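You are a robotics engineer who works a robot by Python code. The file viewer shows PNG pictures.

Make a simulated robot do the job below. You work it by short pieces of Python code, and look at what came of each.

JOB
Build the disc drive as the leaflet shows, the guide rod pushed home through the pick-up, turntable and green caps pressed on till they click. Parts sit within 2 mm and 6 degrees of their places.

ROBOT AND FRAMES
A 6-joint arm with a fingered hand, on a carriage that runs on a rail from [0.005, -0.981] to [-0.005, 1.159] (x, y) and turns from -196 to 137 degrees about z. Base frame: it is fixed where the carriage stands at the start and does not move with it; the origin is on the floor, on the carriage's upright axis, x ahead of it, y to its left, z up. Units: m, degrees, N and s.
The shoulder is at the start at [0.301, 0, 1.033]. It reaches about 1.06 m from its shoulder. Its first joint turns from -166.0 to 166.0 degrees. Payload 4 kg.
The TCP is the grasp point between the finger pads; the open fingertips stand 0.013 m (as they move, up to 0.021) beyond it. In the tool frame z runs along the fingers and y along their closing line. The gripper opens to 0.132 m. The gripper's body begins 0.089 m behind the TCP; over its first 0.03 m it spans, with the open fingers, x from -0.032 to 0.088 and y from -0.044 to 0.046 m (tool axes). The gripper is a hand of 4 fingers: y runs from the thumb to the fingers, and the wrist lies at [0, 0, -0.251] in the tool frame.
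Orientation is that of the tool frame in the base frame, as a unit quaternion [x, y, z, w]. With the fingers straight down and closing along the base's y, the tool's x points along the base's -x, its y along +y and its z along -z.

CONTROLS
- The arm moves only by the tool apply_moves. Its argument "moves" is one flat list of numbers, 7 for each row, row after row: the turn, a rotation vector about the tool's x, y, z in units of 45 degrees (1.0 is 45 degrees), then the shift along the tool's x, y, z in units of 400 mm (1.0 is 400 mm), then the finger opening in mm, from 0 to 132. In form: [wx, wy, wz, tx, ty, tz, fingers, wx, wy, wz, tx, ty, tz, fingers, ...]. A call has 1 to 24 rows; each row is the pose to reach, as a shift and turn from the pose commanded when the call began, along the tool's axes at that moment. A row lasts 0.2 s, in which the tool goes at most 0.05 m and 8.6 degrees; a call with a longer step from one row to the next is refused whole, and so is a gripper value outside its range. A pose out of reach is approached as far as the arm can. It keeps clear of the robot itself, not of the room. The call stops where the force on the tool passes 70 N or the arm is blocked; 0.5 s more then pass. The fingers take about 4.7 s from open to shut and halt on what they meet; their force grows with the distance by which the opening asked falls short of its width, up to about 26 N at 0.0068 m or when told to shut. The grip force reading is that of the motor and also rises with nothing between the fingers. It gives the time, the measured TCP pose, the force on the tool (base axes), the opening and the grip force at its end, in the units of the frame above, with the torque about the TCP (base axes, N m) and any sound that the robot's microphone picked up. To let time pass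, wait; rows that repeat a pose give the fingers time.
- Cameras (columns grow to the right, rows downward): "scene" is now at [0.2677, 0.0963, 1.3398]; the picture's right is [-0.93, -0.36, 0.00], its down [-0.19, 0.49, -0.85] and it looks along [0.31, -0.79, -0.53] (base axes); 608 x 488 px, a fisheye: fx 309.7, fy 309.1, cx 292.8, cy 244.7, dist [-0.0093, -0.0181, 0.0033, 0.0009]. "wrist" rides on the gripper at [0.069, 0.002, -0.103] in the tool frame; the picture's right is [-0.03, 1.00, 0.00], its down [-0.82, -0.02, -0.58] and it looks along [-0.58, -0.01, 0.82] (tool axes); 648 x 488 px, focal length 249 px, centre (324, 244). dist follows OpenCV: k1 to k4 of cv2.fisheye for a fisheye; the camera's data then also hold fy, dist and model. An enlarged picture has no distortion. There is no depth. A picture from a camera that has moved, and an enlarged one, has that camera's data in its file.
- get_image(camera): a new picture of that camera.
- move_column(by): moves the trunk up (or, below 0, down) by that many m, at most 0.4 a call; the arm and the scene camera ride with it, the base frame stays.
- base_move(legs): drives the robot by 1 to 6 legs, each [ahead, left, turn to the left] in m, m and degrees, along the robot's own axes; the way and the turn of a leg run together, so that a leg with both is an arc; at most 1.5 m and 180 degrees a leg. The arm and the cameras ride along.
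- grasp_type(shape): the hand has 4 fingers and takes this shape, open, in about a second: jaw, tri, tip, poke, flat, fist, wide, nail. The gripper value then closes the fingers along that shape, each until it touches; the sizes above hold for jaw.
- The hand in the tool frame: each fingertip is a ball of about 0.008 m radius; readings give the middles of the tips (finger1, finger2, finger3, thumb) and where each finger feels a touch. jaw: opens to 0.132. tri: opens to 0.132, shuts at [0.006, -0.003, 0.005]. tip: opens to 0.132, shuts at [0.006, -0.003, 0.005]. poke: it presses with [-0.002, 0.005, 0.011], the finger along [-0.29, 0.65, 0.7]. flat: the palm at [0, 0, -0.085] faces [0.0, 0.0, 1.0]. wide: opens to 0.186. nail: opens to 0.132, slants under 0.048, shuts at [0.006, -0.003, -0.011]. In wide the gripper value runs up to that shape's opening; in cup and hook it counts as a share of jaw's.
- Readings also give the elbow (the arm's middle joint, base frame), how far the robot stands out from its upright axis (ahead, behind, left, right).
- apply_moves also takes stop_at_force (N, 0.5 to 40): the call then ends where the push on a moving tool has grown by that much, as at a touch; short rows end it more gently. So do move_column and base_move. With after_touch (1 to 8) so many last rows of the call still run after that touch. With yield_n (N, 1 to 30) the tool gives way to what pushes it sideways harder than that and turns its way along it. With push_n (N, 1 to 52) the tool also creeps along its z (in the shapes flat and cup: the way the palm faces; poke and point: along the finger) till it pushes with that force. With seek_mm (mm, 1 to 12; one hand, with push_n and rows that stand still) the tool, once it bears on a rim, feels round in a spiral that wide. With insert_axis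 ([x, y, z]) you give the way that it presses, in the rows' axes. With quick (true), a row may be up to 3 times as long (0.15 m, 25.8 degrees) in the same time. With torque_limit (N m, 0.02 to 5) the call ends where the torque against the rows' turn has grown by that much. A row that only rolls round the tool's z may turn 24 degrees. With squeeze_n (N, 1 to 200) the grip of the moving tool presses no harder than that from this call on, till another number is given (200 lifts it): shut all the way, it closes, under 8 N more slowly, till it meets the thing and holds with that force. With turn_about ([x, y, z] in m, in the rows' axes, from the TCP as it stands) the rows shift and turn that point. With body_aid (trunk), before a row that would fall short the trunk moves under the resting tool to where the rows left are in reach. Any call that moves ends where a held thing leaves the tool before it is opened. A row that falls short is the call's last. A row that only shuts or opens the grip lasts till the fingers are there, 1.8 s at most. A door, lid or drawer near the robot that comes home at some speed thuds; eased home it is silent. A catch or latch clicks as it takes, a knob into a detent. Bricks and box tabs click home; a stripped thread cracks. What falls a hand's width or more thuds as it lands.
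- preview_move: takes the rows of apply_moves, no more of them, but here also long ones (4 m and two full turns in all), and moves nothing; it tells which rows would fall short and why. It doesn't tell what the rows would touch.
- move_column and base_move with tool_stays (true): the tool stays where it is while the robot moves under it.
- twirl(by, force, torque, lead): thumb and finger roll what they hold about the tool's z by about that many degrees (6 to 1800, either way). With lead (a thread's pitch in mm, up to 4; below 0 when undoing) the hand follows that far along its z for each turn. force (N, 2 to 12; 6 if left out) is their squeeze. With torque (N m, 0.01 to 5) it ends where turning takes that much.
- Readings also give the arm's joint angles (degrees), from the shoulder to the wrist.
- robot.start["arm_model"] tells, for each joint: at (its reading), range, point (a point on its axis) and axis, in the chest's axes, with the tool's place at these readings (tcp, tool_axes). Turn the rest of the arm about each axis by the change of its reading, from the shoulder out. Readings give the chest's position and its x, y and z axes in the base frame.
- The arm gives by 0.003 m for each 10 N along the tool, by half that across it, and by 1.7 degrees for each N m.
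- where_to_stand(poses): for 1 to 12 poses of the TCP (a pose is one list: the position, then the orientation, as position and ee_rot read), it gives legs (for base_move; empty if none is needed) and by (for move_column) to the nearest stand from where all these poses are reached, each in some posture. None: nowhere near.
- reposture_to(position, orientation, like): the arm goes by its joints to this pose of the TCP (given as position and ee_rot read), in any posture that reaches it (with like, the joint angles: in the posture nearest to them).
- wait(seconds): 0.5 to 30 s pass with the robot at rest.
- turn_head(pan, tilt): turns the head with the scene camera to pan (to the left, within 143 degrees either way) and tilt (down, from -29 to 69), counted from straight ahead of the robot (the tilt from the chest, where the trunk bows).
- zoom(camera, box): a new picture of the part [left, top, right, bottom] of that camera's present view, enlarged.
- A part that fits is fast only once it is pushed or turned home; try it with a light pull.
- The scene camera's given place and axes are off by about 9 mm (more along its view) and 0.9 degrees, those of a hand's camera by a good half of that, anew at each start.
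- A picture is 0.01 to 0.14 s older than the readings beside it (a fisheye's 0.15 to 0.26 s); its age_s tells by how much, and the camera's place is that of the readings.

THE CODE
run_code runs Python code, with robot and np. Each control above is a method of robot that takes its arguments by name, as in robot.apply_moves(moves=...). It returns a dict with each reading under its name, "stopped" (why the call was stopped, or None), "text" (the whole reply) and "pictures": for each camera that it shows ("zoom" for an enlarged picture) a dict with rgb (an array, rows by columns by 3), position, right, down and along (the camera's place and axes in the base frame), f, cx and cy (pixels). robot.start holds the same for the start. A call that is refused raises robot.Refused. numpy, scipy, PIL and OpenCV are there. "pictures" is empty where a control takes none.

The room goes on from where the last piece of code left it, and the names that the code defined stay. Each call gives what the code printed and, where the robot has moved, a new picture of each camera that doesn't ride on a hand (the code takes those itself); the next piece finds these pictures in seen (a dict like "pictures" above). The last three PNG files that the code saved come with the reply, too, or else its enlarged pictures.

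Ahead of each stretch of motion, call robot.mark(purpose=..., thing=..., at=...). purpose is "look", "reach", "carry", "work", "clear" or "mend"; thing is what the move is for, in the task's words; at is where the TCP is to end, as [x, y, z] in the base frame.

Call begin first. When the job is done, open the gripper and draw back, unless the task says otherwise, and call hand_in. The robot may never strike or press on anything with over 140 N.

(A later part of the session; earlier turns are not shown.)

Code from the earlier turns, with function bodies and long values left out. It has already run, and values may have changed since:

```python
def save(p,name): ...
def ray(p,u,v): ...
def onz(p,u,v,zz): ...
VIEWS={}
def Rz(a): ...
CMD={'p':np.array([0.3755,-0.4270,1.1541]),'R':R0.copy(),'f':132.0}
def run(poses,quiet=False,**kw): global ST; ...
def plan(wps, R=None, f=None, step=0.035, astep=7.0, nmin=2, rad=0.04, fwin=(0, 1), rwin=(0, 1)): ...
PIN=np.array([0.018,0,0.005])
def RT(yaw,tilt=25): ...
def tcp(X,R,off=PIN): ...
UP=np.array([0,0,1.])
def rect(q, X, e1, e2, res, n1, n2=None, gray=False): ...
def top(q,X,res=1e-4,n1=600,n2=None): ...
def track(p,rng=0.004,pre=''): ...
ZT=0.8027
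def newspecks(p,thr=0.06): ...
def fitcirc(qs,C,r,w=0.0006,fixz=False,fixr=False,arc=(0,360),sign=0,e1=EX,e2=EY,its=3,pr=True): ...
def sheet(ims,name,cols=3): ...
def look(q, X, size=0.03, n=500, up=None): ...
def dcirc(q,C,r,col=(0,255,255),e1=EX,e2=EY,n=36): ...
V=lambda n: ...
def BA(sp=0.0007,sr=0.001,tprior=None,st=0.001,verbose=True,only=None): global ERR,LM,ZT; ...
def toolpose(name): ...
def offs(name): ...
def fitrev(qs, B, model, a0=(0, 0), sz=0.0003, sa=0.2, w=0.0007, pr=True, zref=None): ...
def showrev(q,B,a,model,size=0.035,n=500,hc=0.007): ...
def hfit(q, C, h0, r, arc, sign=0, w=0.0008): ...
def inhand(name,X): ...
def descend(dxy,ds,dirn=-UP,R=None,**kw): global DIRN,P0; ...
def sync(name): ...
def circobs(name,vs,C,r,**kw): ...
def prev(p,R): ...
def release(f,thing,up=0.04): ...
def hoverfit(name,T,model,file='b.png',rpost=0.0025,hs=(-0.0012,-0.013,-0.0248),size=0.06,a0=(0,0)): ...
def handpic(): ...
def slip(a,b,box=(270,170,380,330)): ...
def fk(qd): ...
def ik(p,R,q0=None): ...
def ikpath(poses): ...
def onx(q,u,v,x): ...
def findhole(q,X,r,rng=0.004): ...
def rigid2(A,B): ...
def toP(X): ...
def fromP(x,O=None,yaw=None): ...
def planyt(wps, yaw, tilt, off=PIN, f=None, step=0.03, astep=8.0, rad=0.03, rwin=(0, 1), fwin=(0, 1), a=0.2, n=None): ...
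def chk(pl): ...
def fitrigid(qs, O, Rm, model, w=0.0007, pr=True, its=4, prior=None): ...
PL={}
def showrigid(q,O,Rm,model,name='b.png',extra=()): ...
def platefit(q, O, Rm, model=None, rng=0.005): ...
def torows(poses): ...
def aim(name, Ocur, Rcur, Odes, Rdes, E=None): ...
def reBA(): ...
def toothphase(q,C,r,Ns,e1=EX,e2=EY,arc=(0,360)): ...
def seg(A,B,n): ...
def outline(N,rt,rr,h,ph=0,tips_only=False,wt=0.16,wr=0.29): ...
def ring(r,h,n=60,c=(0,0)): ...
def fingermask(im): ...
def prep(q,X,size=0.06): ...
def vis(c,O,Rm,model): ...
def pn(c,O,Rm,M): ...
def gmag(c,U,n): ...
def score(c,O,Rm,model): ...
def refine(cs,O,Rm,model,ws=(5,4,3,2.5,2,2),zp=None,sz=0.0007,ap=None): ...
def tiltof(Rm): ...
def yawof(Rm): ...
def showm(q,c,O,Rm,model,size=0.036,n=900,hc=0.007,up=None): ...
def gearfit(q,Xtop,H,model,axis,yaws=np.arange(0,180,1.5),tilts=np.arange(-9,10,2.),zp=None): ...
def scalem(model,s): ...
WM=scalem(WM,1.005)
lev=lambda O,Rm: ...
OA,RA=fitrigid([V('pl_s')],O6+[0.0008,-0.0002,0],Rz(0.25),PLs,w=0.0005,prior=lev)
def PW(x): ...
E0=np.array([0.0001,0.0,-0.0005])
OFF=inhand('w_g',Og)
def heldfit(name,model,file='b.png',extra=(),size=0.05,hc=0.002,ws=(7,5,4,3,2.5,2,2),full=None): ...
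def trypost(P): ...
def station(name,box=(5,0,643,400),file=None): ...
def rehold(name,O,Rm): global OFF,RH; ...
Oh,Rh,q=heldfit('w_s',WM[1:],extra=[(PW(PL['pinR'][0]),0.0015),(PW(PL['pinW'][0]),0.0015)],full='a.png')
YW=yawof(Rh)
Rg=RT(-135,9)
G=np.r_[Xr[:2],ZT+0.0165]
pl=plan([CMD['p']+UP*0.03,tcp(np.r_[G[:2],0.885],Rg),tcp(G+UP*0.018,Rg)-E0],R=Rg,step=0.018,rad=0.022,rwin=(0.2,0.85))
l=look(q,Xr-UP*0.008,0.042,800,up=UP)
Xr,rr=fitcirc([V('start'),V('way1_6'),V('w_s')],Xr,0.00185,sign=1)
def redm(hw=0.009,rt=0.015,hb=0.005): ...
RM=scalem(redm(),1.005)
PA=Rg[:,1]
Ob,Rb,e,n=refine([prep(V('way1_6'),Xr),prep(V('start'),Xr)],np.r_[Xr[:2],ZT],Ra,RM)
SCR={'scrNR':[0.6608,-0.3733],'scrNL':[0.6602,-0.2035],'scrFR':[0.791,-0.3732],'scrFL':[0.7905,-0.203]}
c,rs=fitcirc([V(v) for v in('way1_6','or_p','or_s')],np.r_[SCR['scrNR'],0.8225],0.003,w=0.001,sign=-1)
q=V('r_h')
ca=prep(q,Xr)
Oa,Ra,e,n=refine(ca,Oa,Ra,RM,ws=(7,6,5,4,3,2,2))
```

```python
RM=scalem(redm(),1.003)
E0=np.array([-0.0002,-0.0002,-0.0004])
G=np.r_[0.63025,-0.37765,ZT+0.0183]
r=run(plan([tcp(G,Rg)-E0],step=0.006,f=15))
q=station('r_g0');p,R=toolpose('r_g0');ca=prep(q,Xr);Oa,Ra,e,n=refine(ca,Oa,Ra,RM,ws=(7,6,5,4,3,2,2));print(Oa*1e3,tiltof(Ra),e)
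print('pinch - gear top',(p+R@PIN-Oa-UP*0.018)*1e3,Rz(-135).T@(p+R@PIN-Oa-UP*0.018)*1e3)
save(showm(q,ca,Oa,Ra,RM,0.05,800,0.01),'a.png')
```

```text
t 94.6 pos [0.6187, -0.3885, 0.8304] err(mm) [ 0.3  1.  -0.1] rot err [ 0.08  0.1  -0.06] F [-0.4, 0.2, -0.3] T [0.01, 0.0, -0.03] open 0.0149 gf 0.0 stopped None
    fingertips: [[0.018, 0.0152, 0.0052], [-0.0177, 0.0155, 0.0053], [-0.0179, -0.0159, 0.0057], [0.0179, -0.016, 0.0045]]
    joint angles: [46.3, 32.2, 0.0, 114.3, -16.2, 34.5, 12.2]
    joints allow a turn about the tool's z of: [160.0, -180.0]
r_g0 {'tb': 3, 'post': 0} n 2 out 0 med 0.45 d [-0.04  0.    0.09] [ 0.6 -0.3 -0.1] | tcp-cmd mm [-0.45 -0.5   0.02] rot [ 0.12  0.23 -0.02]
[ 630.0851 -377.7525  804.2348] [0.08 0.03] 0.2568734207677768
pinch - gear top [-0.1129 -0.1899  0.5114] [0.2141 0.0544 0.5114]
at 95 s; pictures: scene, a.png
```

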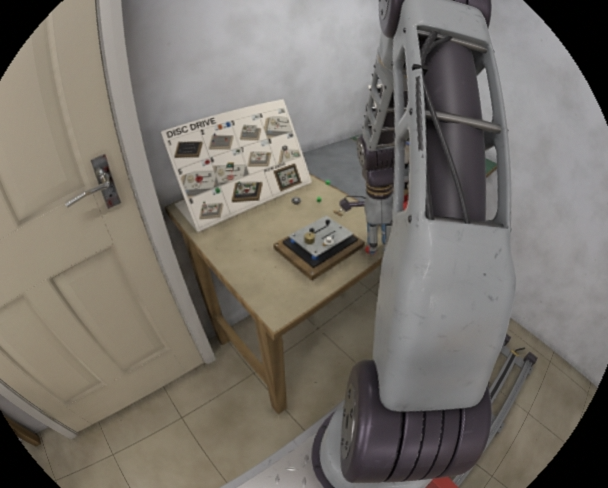

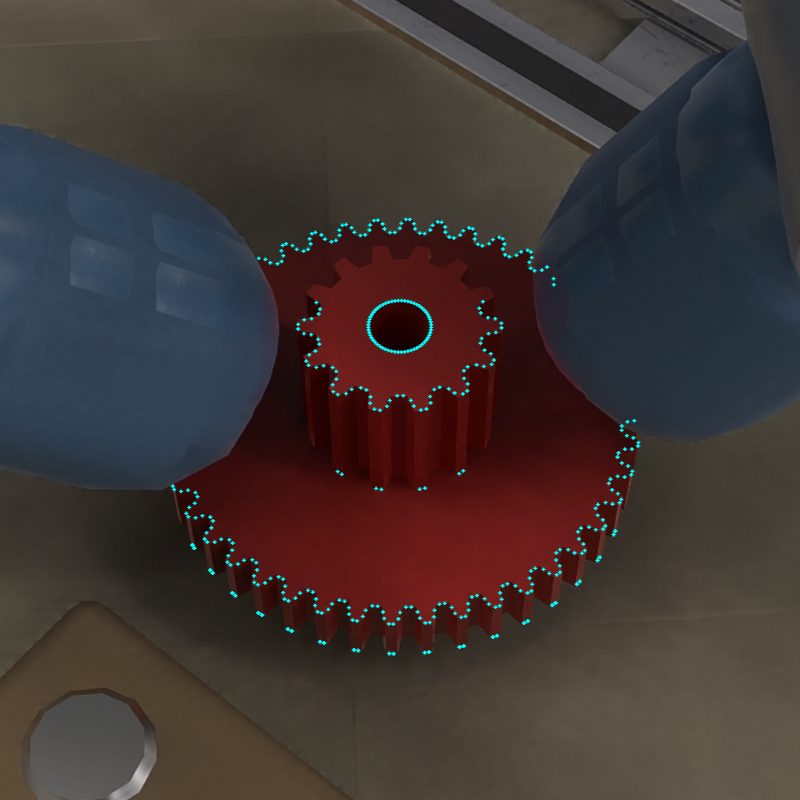

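```python
pe=CMD['p']+[0,0,-0.0021]
r=run([(CMD['p']*0.4+pe*0.6,Rg,15),(pe,Rg,15),(pe,Rg,0)],squeeze_n=7.5)
q=station('r_g');p,R=toolpose('r_g');X=findhole(q,Oa+UP*0.018,0.00185)
Og,Rgr,cg=gearfit(q,X,0.018,RM,PA,yaws=78.25+np.arange(-24,24,1.),zp=ZT+0.0003)
print('pinch - gear top',Rz(-135).T@(p+R@PIN-Og-Rgr[:,2]*0.018)*1e3)
save(showm(q,cg,Og,Rgr,RM,0.05,800,0.01),'a.png')
```

```text
t 96.2 pos [0.619, -0.3885, 0.8279] err(mm) [ 0.6  1.  -0.5] rot err [ 0.08  0.1  -0.06] F [0.2, -0.5, 0.8] T [0.03, -0.01, 0.02] open 0.0058 gf 7.6 stopped None
    fingertips: [[0.0187, 0.0135, 0.0055], [-0.0179, 0.0059, 0.0042], [-0.0178, -0.0056, 0.0035], [0.018, -0.0128, 0.0059]]
    touch: [[0.021, 0.0129, 0.0152], -, -, [0.0183, -0.0141, 0.0142]]
    joint angles: [46.3, 32.5, 0.0, 114.4, -16.3, 34.2, 12.3]
    joints allow a turn about the tool's z of: [160.0, -180.0]
r_g {'tb': 3, 'post': 0} n 2 out 0 med 0.21 d [ 0.03 -0.   -0.03] [-0.1  1.  -0.3] | tcp-cmd mm [-0.51  0.44  0.1 ] rot [ 0.16  0.11 -0.12]
bottom [ 628.96 -375.95  804.74] tilt [1.19 0.75] yaw 80.03 score 3.50 med 0.26 n 357 [(np.float64(3.5), np.float64(80.0)), (np.float64(3.5), np.float64(80.0)), (np.float64(3.37), np.float64(55.5)), (np.float64(3.37), np.float64(55.5))]
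pinch - gear top [-0.0476  1.0296 -1.9737]
at 96 s; pictures: scene, a.png
```

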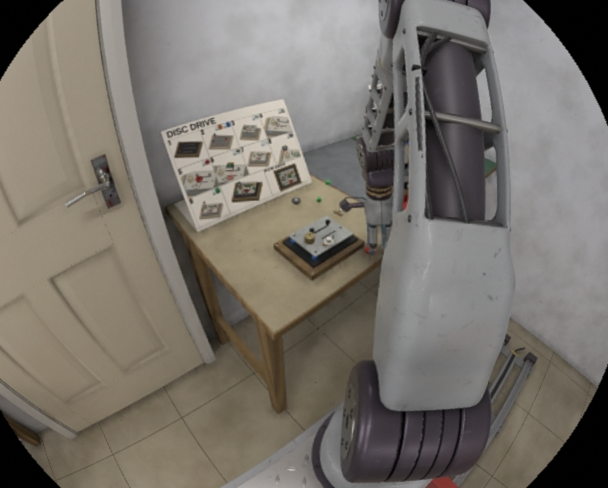

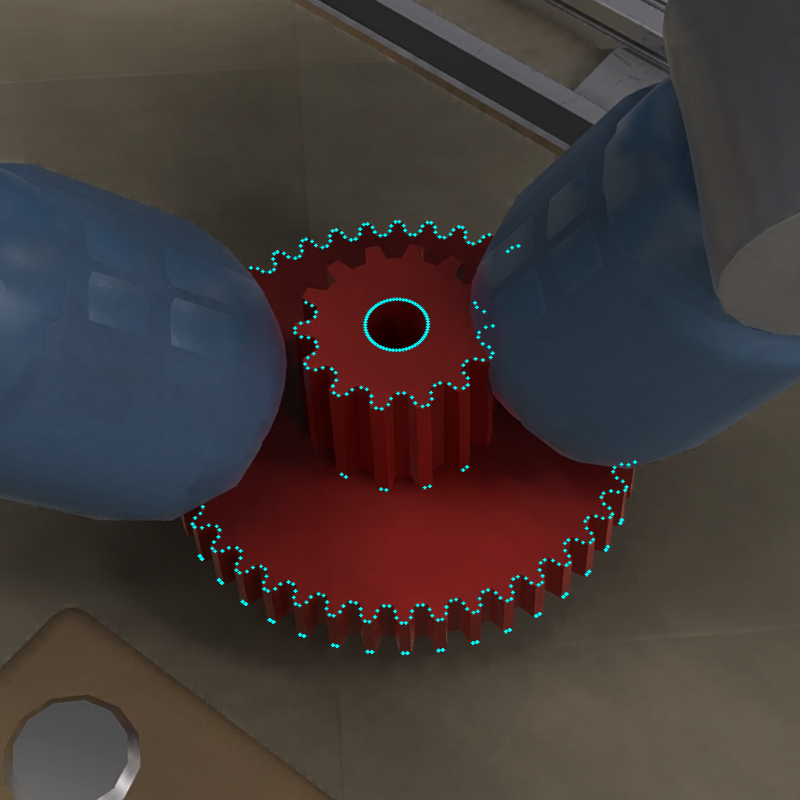

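```python
rehold('r_g',Og,Rgr);print(OFF)
T=PW([-0.03052,-0.06605,0.015])
robot.mark(purpose='carry',thing='red gear',at=tcp(T-UP*0.015,RT(-85,9),OFF).tolist())
r=run(plan([CMD['p']+UP*0.008],step=0.004))
Oh,Rh,q=heldfit('r_l',RM,hc=0.01)
```

```text
[ 0.0205 -0.0014  0.0208]
t 97.1 pos [0.618, -0.3886, 0.8355] err(mm) [-0.4  0.9 -0.9] rot err [ 0.08  0.1  -0.06] F [-0.4, 0.0, -0.5] T [0.03, 0.02, -0.01] open 0.0056 gf 7.2 stopped None
    fingertips: [[0.0187, 0.0135, 0.0055], [-0.0179, 0.0059, 0.0042], [-0.0178, -0.0056, 0.0035], [0.018, -0.0128, 0.0059]]
    touch: [[0.0212, 0.0129, 0.0147], -, -, [0.0171, -0.0137, 0.0137]]
    joint angles: [46.3, 31.6, 0.0, 114.3, -15.9, 35.0, 11.9]
    joints allow a turn about the tool's z of: [160.0, -180.0]
r_l {'tb': 6, 'post': 0} n 3 out 0 med 0.52 d [-0.01  0.02 -0.02] [ 0.1  0.6 -1. ] | tcp-cmd mm [-0.42 -0.13 -0.7 ] rot [ 0.12  0.16 -0.1 ]
pred [ 629.02 -376.52  811.92] [1.15 0.8 ] 80.05 | fit [ 629.08 -376.64  811.73] [1.41 1.01] 80.06 med 0.25 n 354 | to target [-66.39 -74.42 -50.42]
at 97 s; pictures: scene, b.png
```

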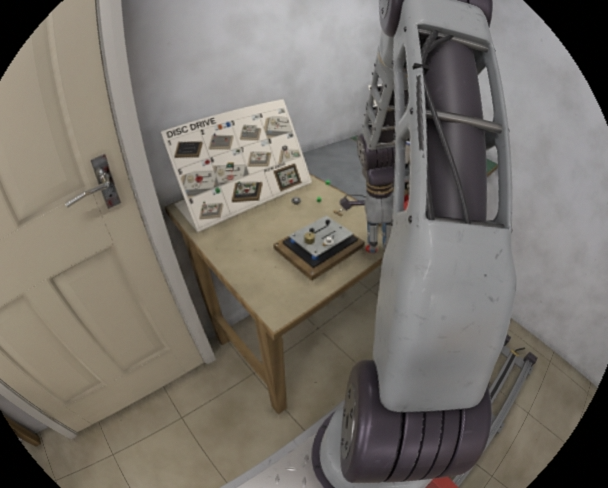

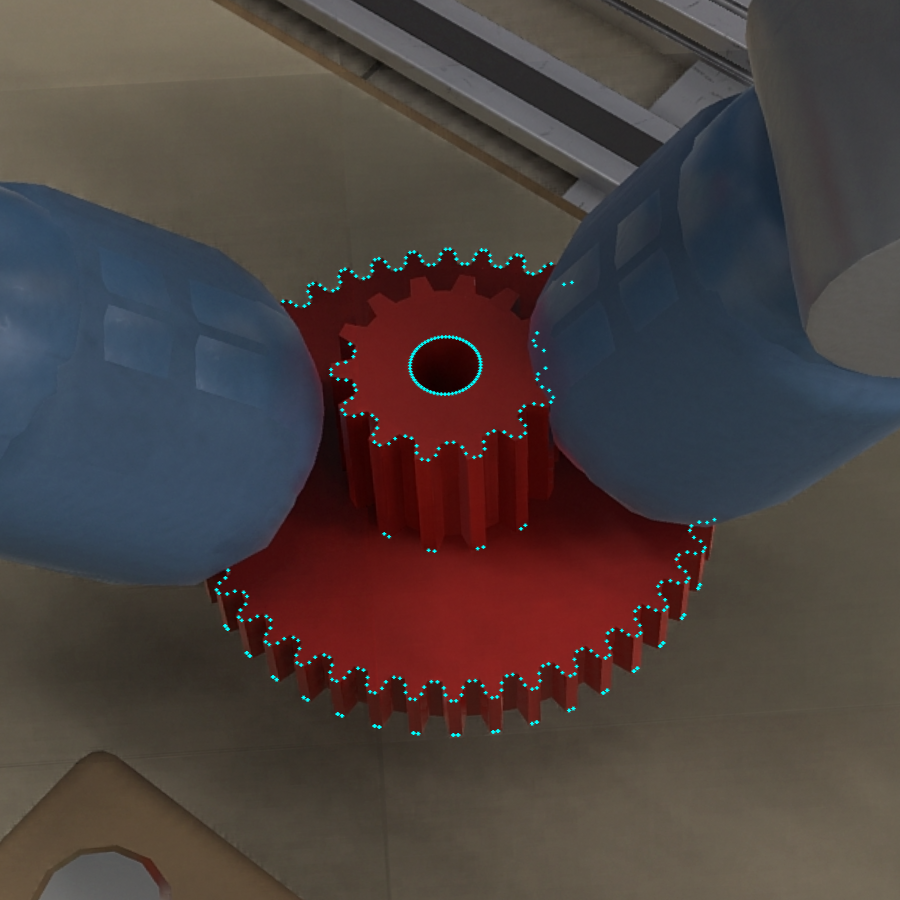

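```python
rehold('r_l',Oh,Rh)
OA,RA=fitrigid([V('w_s'),V('w_p2')],OA,RA,{k:PL[k] for k in('mot','shaft','pinR')},w=0.0005,prior=lev)
T=PW([-0.03052,-0.06605,0.015]);E0=np.array([-0.0004,-0.0002,-0.0005])
pc,Rc=aim('r_l',Oh,Rh,T+UP*0.006,Rz(131.1))
pl=plan([CMD['p']+UP*0.072,pc+UP*0.017,pc],R=Rc,step=0.015,rad=0.028,rwin=(0.12,0.9));chk(pl)
print([(p+R@OFF).round(3) for p,R,f in pl])
r=run(pl)
Oh,Rh,q=heldfit('r_p',RM,extra=[(PW(PL['pinR'][0]),0.0015),(PW(PL['pinW'][0]),0.0015)],size=0.06,full='a.png')
fitrigid([q],OA,RA,{k:PL[k] for k in('mot','shaft','pinW')},w=0.0005,prior=lev)
```

```text
O [ 725.61 -236.07  847.16] ypr [ 0.28 -0.   -0.01] [('mot', 0.9), ('shaft', 1.1), ('pinR', 0.5), ('mot', 0.7), ('shaft', 0.9), ('pinR', 0.6)]
rows 17 max step mm 14.057531866913088 deg 5.134765872579479
q end [ 36.   23.7   0.  116.9 -10.8  32.4 -33.1   0. ] max dq [1.5 1.8 0.  0.4 0.6 1.  5.7 0. ] min [ 36.   22.    0.  113.9 -15.8  32.4 -34.3   0. ] max [ 46.5  31.5   0.  116.9 -10.2  39.   11.6   0. ]
every row is in reach
fingertips at the last pose, as now bent (base frame): [[0.711, -0.3, 0.883], [0.706, -0.336, 0.891], [0.694, -0.337, 0.891], [0.684, -0.303, 0.883]]
[array([ 0.63 , -0.377,  0.814]), array([ 0.63 , -0.377,  0.819]), array([ 0.63 , -0.377,  0.827]), array([ 0.629, -0.376,  0.839]), array([ 0.628, -0.375,  0.853]), array([ 0.628, -0.374,  0.867]), array([ 0.632, -0.368,  0.879]), array([ 0.64 , -0.359,  0.884]), array([ 0.649, -0.35 ,  0.885]), array([ 0.658, -0.34 ,  0.885]), array([ 0.667, -0.331,  0.885]), array([ 0.676, -0.321,  0.885]), array([ 0.685, -0.312,  0.885]), array([ 0.693, -0.305,  0.882]), array([ 0.696, -0.302,  0.875]), array([ 0.696, -0.302,  0.87 ]), array([ 0.696, -0.302,  0.869])]
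t 100.8 pos [0.6983, -0.3191, 0.8927] err(mm) [ 0.1 -0.3 -0.1] rot err [ 0.19 -0.31 -0.02] F [-0.3, -0.2, 0.5] T [-0.02, 0.0, 0.0] open 0.0055 gf 6.6 stopped None
    fingertips: [[0.0187, 0.0135, 0.0055], [-0.0179, 0.0059, 0.0042], [-0.0178, -0.0056, 0.0035], [0.018, -0.0128, 0.0059]]
    touch: [[0.0207, 0.0129, 0.0158], -, -, [0.018, -0.0142, 0.0141]]
    joint angles: [36.1, 23.5, 0.0, 117.1, -10.3, 32.1, -33.4]
    joints allow a turn about the tool's z of: [200.0, -140.0]
r_p {'tb': 9, 'lf': 12, 'post': 2} n 22 out 0 med 0.42 d [ 0.06  0.02 -0.05] [-0.2 -0.9  0. ] | tcp-cmd mm [ 0.04 -0.79  0.17] rot [ 0.05 -0.28 -0.12]
pred [ 696.05 -302.82  868.85] [ 0.09 -0.48] 131.08 | fit [ 696.09 -302.77  868.89] [ 0.15 -0.41] 131.07 med 0.26 n 367 | to target [ 0.68 -0.51  6.72]
O [ 725.71 -236.09  847.14] ypr [ 0.27  0.   -0.01] [('mot', 0.8), ('shaft', 0.2), ('pinW', 0.4)]
at 101 s; pictures: scene, a.png, b.png
```

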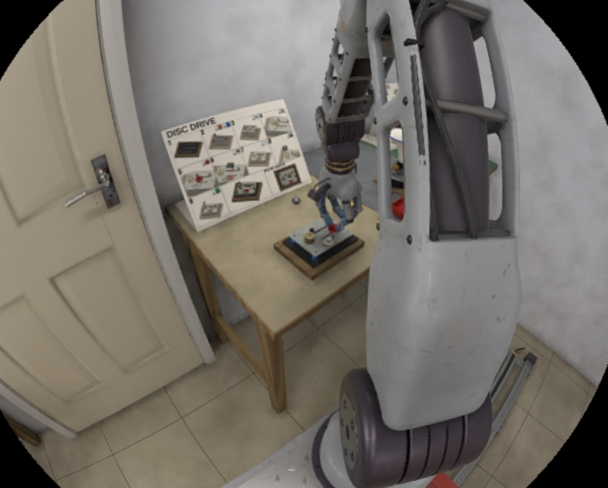

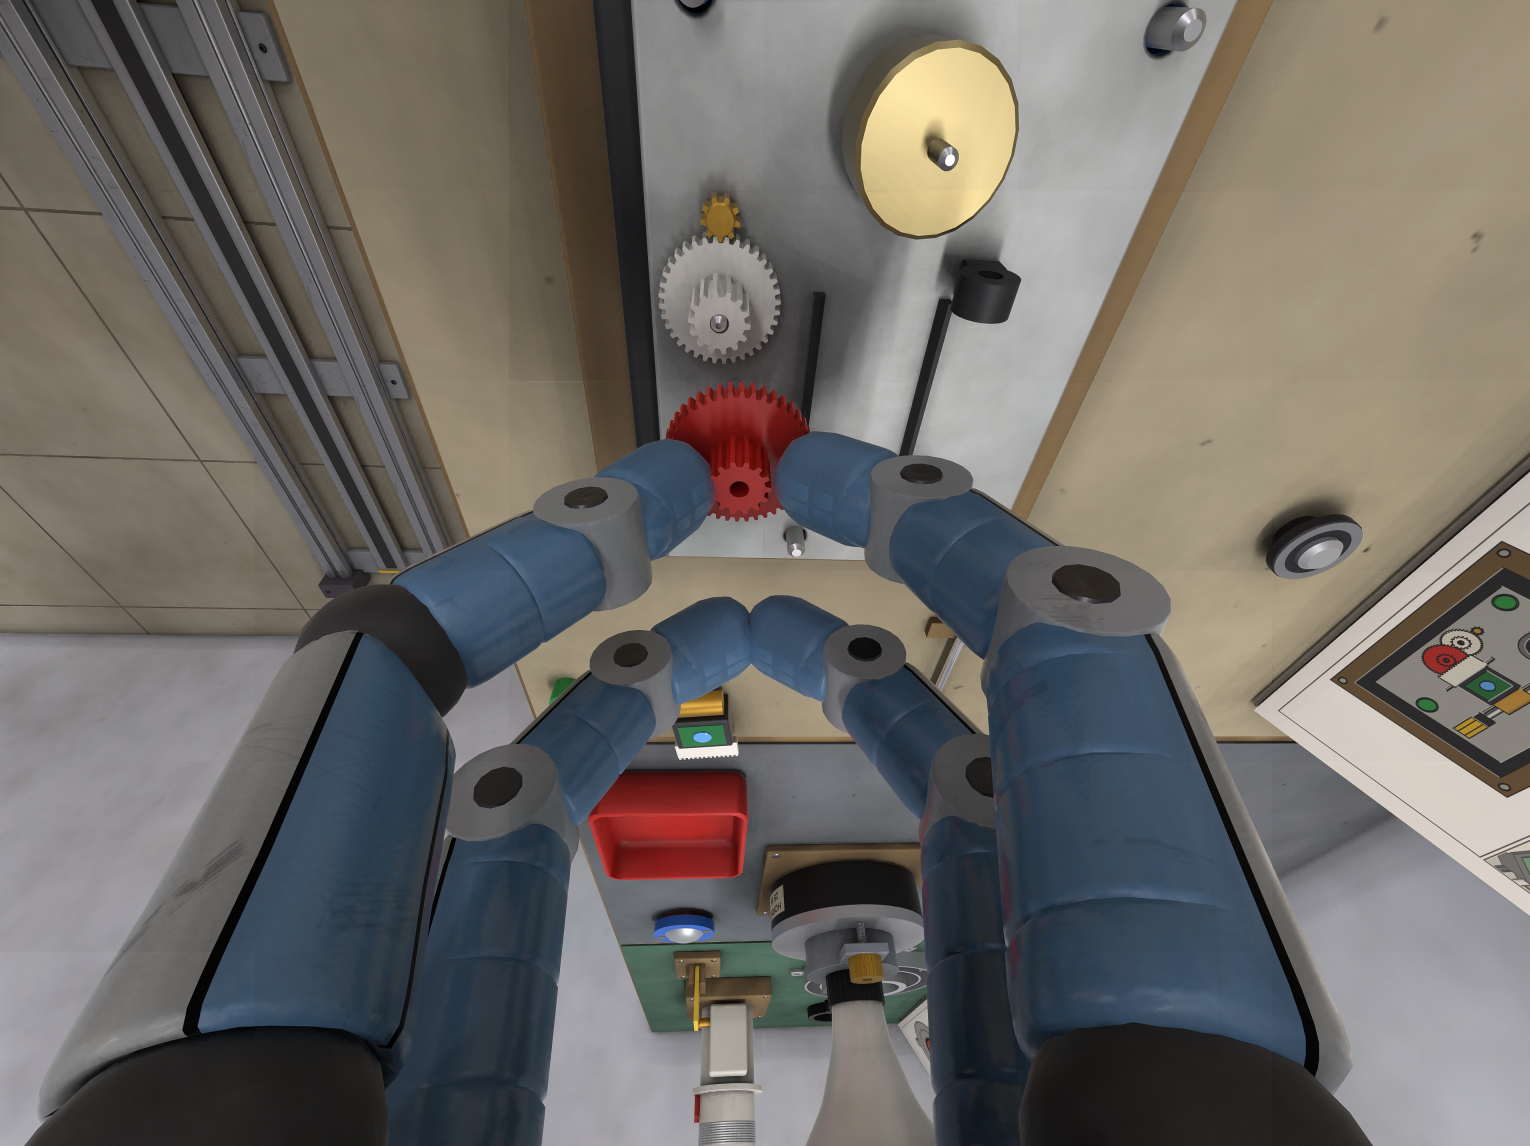

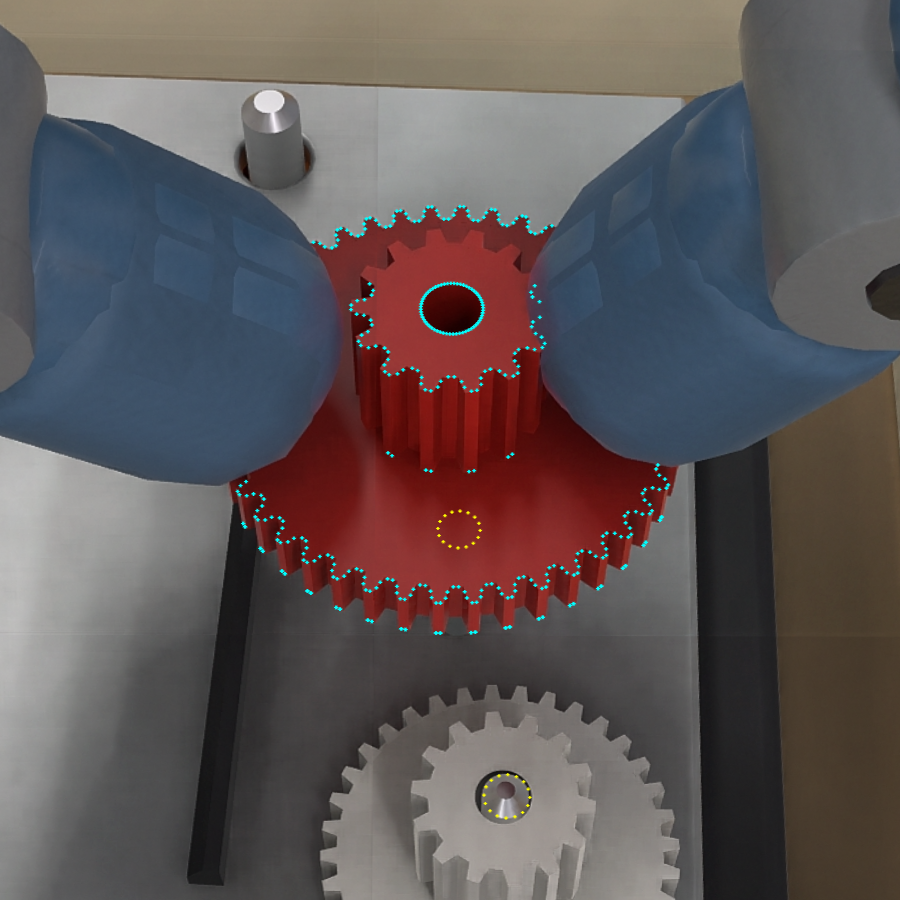

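```python
Ow=PW([-0.03455,-0.04624,0]);Ow,Rw,e,n=refine(prep(q,Ow),Ow,Rz(YW),WM[1:3],zp=Ow[2]);print('white',Ow*1e3,tiltof(Rw),yawof(Rw),e)
rehold('r_p',Oh,Rh)
r=descend([-0.4,0.3],[1.7,2.3,1.5,0.4])
Oh,Rh,q=heldfit('r_p2',RM,extra=[(PW(PL['pinR'][0]),0.0015),(PW(PL['pinW'][0]),0.0015)],size=0.06)
```

```text
white [ 691.5112 -282.3623  847.1576] [-0.1   0.05] 124.95056146847637 0.2504178066659853
t 102.1 pos [0.6977, -0.3181, 0.8856] err(mm) [-0.1  0.4 -1.3] rot err [ 0.19 -0.31 -0.02] F [0.3, 0.2, -0.3] T [-0.01, 0.0, 0.03] open 0.0055 gf 7.3 stopped None
    fingertips: [[0.0187, 0.0135, 0.0055], [-0.0179, 0.0059, 0.0042], [-0.0178, -0.0056, 0.0035], [0.018, -0.0128, 0.0059]]
    touch: [[0.0208, 0.0127, 0.0148], -, -, [0.0172, -0.0152, 0.0141]]
    joint angles: [36.1, 24.1, 0.0, 117.5, -10.6, 31.2, -33.1]
    joints allow a turn about the tool's z of: [200.0, -140.0]
r_p2 {'tb': 11, 'lf': 8, 'post': 2} n 19 out 0 med 0.29 d [ 0.08  0.07 -0.01] [ 0.6 -0.1 -0.8] | tcp-cmd mm [-0.03 -0.64 -0.66] rot [ 0.06 -0.27 -0.14]
pred [ 695.62 -302.31  862.16] [ 0.17 -0.39] 131.05 | fit [ 695.61 -302.3   862.18] [ 0.17 -0.38] 131.06 med 0.26 n 367 | to target [ 0.21 -0.04  0.  ]
at 102 s; pictures: scene, b.png
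```

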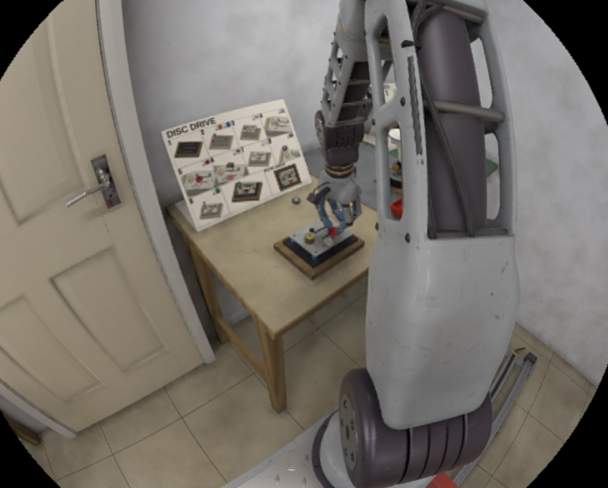

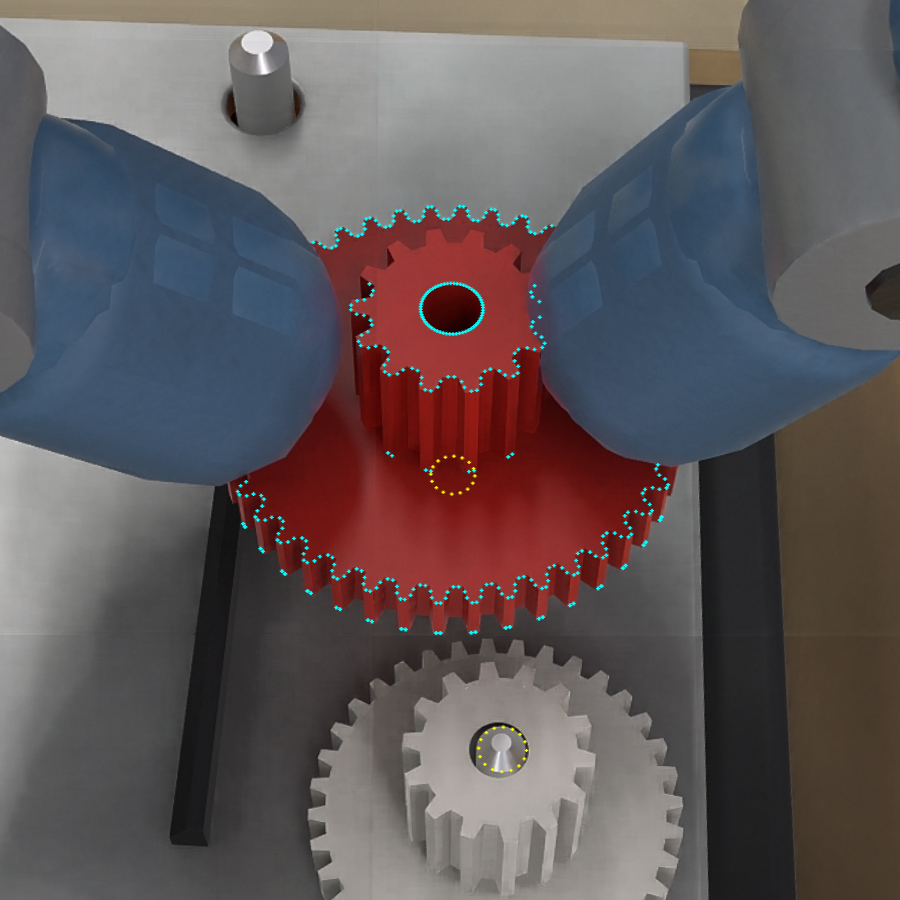

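```python
r=descend([-0.25,-0.1],[0.5,0.8,0.8,1,1.5,1.5,1.5,1.5,1.5,1.5,1.2,1,0.8,0.8,0.8],stop_at_force=3)
Oh,Rh,q=heldfit('r_s',RM,extra=[(PW(PL['pinR'][0]),0.0015),(PW(PL['pinW'][0]),0.0015)],size=0.06,full='a.png')
```

```text
t 106.0 pos [0.6976, -0.3174, 0.8717] err(mm) [0. 0. 0.] rot err [ 0.19 -0.32 -0.18] F [0.1, -0.4, 0.9] T [0.03, -0.02, 0.0] open 0.0051 gf 7.9 stopped stopped in row 15: the force on the tool changed by as much as was asked; the commanded pose now lies on the row's line, as far along as the tool got
    fingertips: [[0.0187, 0.0135, 0.0055], [-0.0179, 0.0059, 0.0042], [-0.0178, -0.0056, 0.0035], [0.018, -0.0128, 0.0059]]
    touch: [[0.021, 0.0132, 0.0149], -, -, [0.0175, -0.0142, 0.0137]]
    joint angles: [36.1, 25.5, 0.0, 118.2, -11.3, 29.1, -32.3]
    joints allow a turn about the tool's z of: [200.0, -140.0]
    stopped in row 15: the force on the tool changed by as much as was asked; the commanded pose now lies on the row's line, as far along as the tool got
r_s {'tb': 11, 'lf': 4, 'post': 1} n 14 out 0 med 0.31 d [-0.06  0.04  0.08] [ 0.2 -0.6  0.1] | tcp-cmd mm [-0.69  0.17 -0.99] rot [ 0.09 -0.28 -0.16]
pred [ 694.72 -301.59  847.19] [ 0.2 -0.4] 131.03 | fit [ 694.79 -301.73  847.11] [-0.02 -0.23] 131.3 med 0.26 n 312 | to target [ -0.62   0.53 -15.06]
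at 106 s; pictures: scene, a.png, b.png
```

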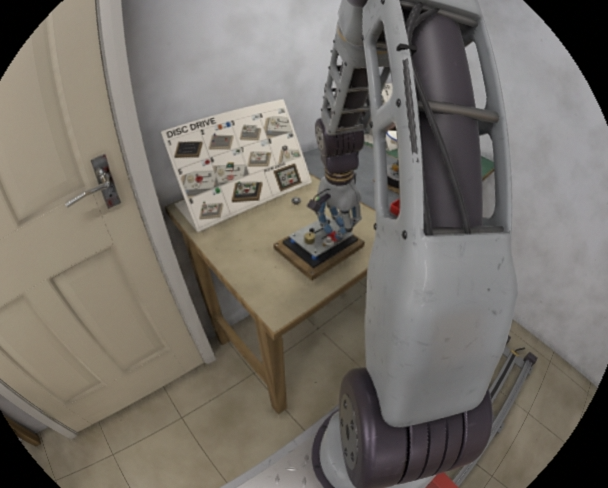

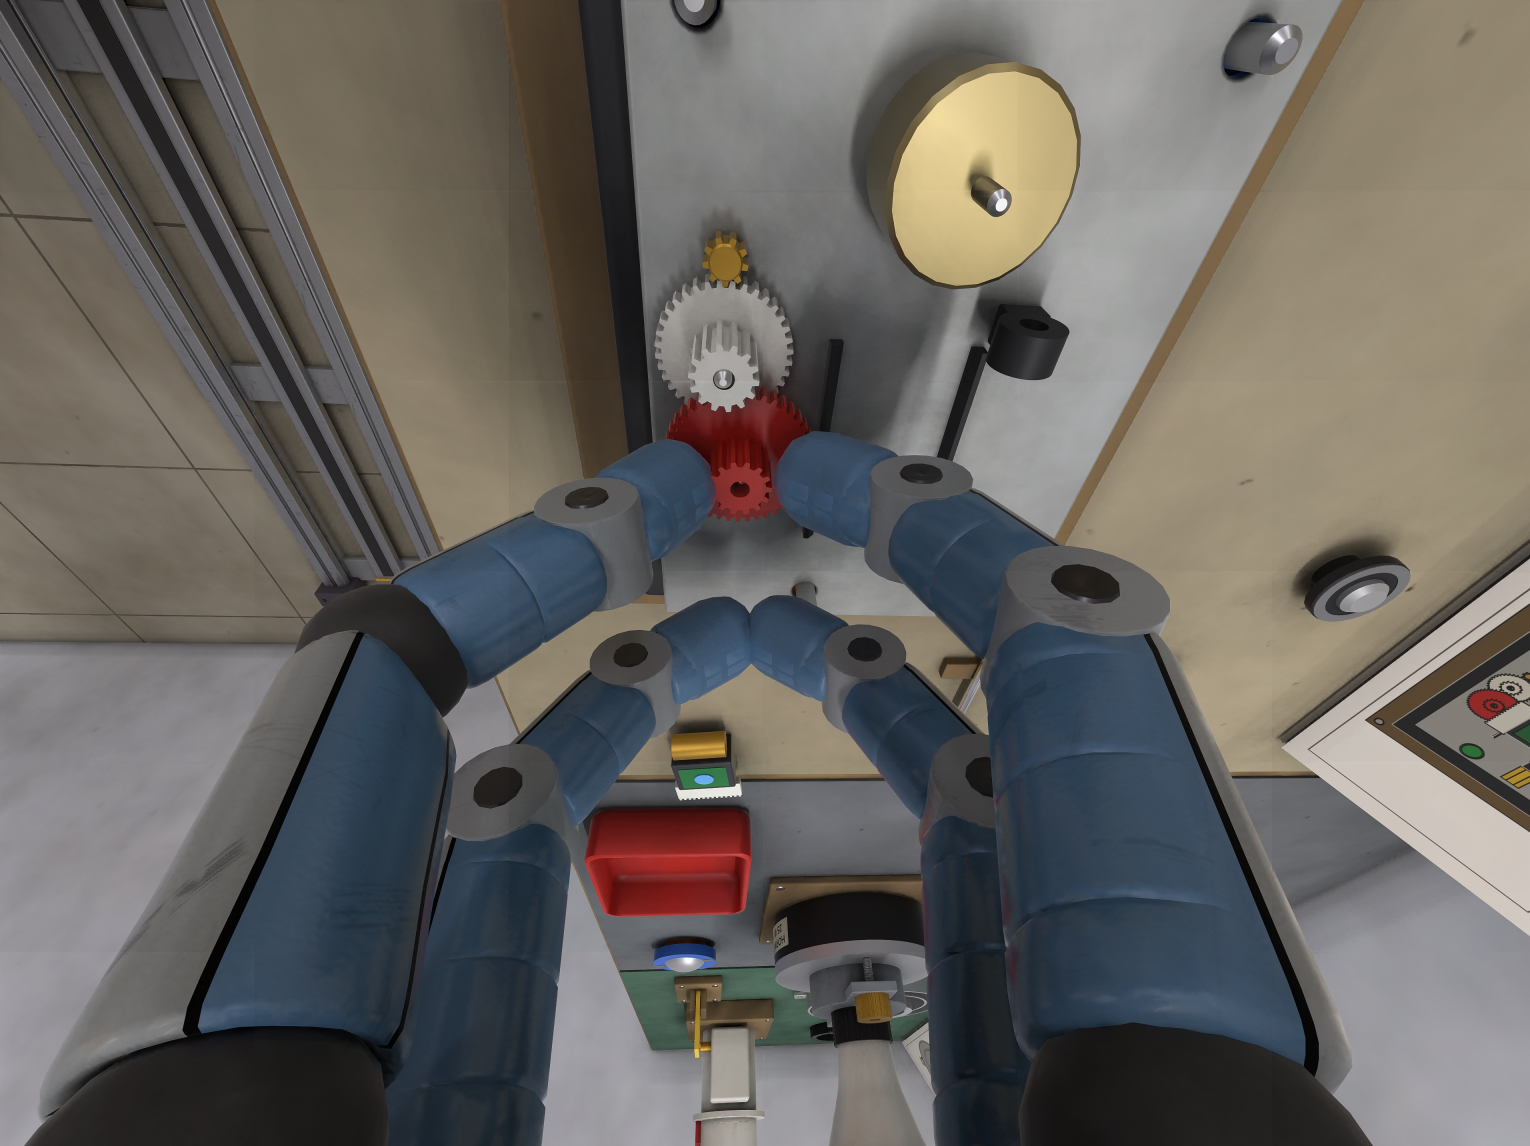

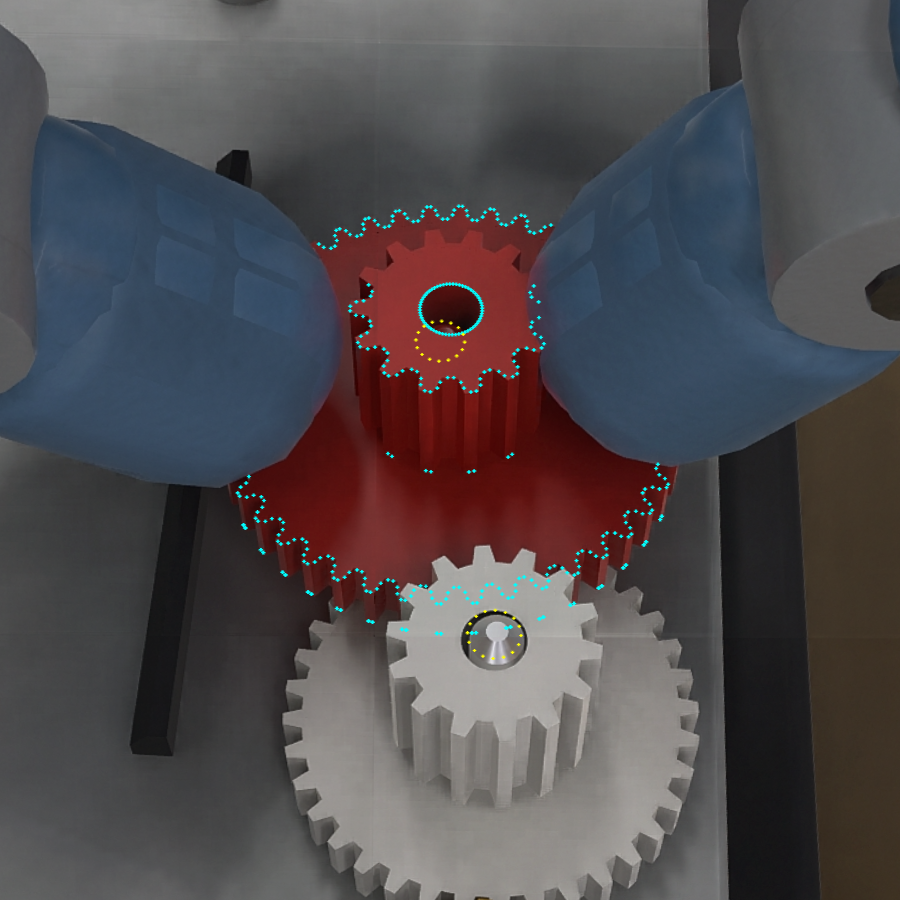

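```python
Xc=np.array([0.682,-0.501,0.814])
KS=[look(V(v),Xc,0.06,750,up=UP) for v in('start','way2_6','w_s','r_h')]
sheet([k['rgb'] for k in KS],'a.png',2)
KS2=[look(V(v),Xc,0.06,750,up=UP) for v in('way1_6','pl_h')]
sheet([k['rgb'] for k in KS2],'b.png',2)
# leaflet, from above
lf=np.array([LM[n] for n in LM if n[:2]=='lf']);c0=lf.mean(0);nv=np.linalg.svd(lf-c0)[2][2];e1=np.cross(nv,UP);e1/=np.linalg.norm(e1);e1*=-np.sign(e1[1]);e2=np.cross(nv,e1);e2*=-np.sign(e2[2])
def onleaf(q,u,v):
    o,d=ray(q,u,v);return o+d*((c0-o)@nv)/(d@nv)
Xl=onleaf(V('or_t'),640/.4,903/.4);save(rect(V('or_t'),Xl,e1,e2,6e-5,1300,1100),'c.png')
```

```text
at 106 s; pictures: a.png, b.png, c.png
```

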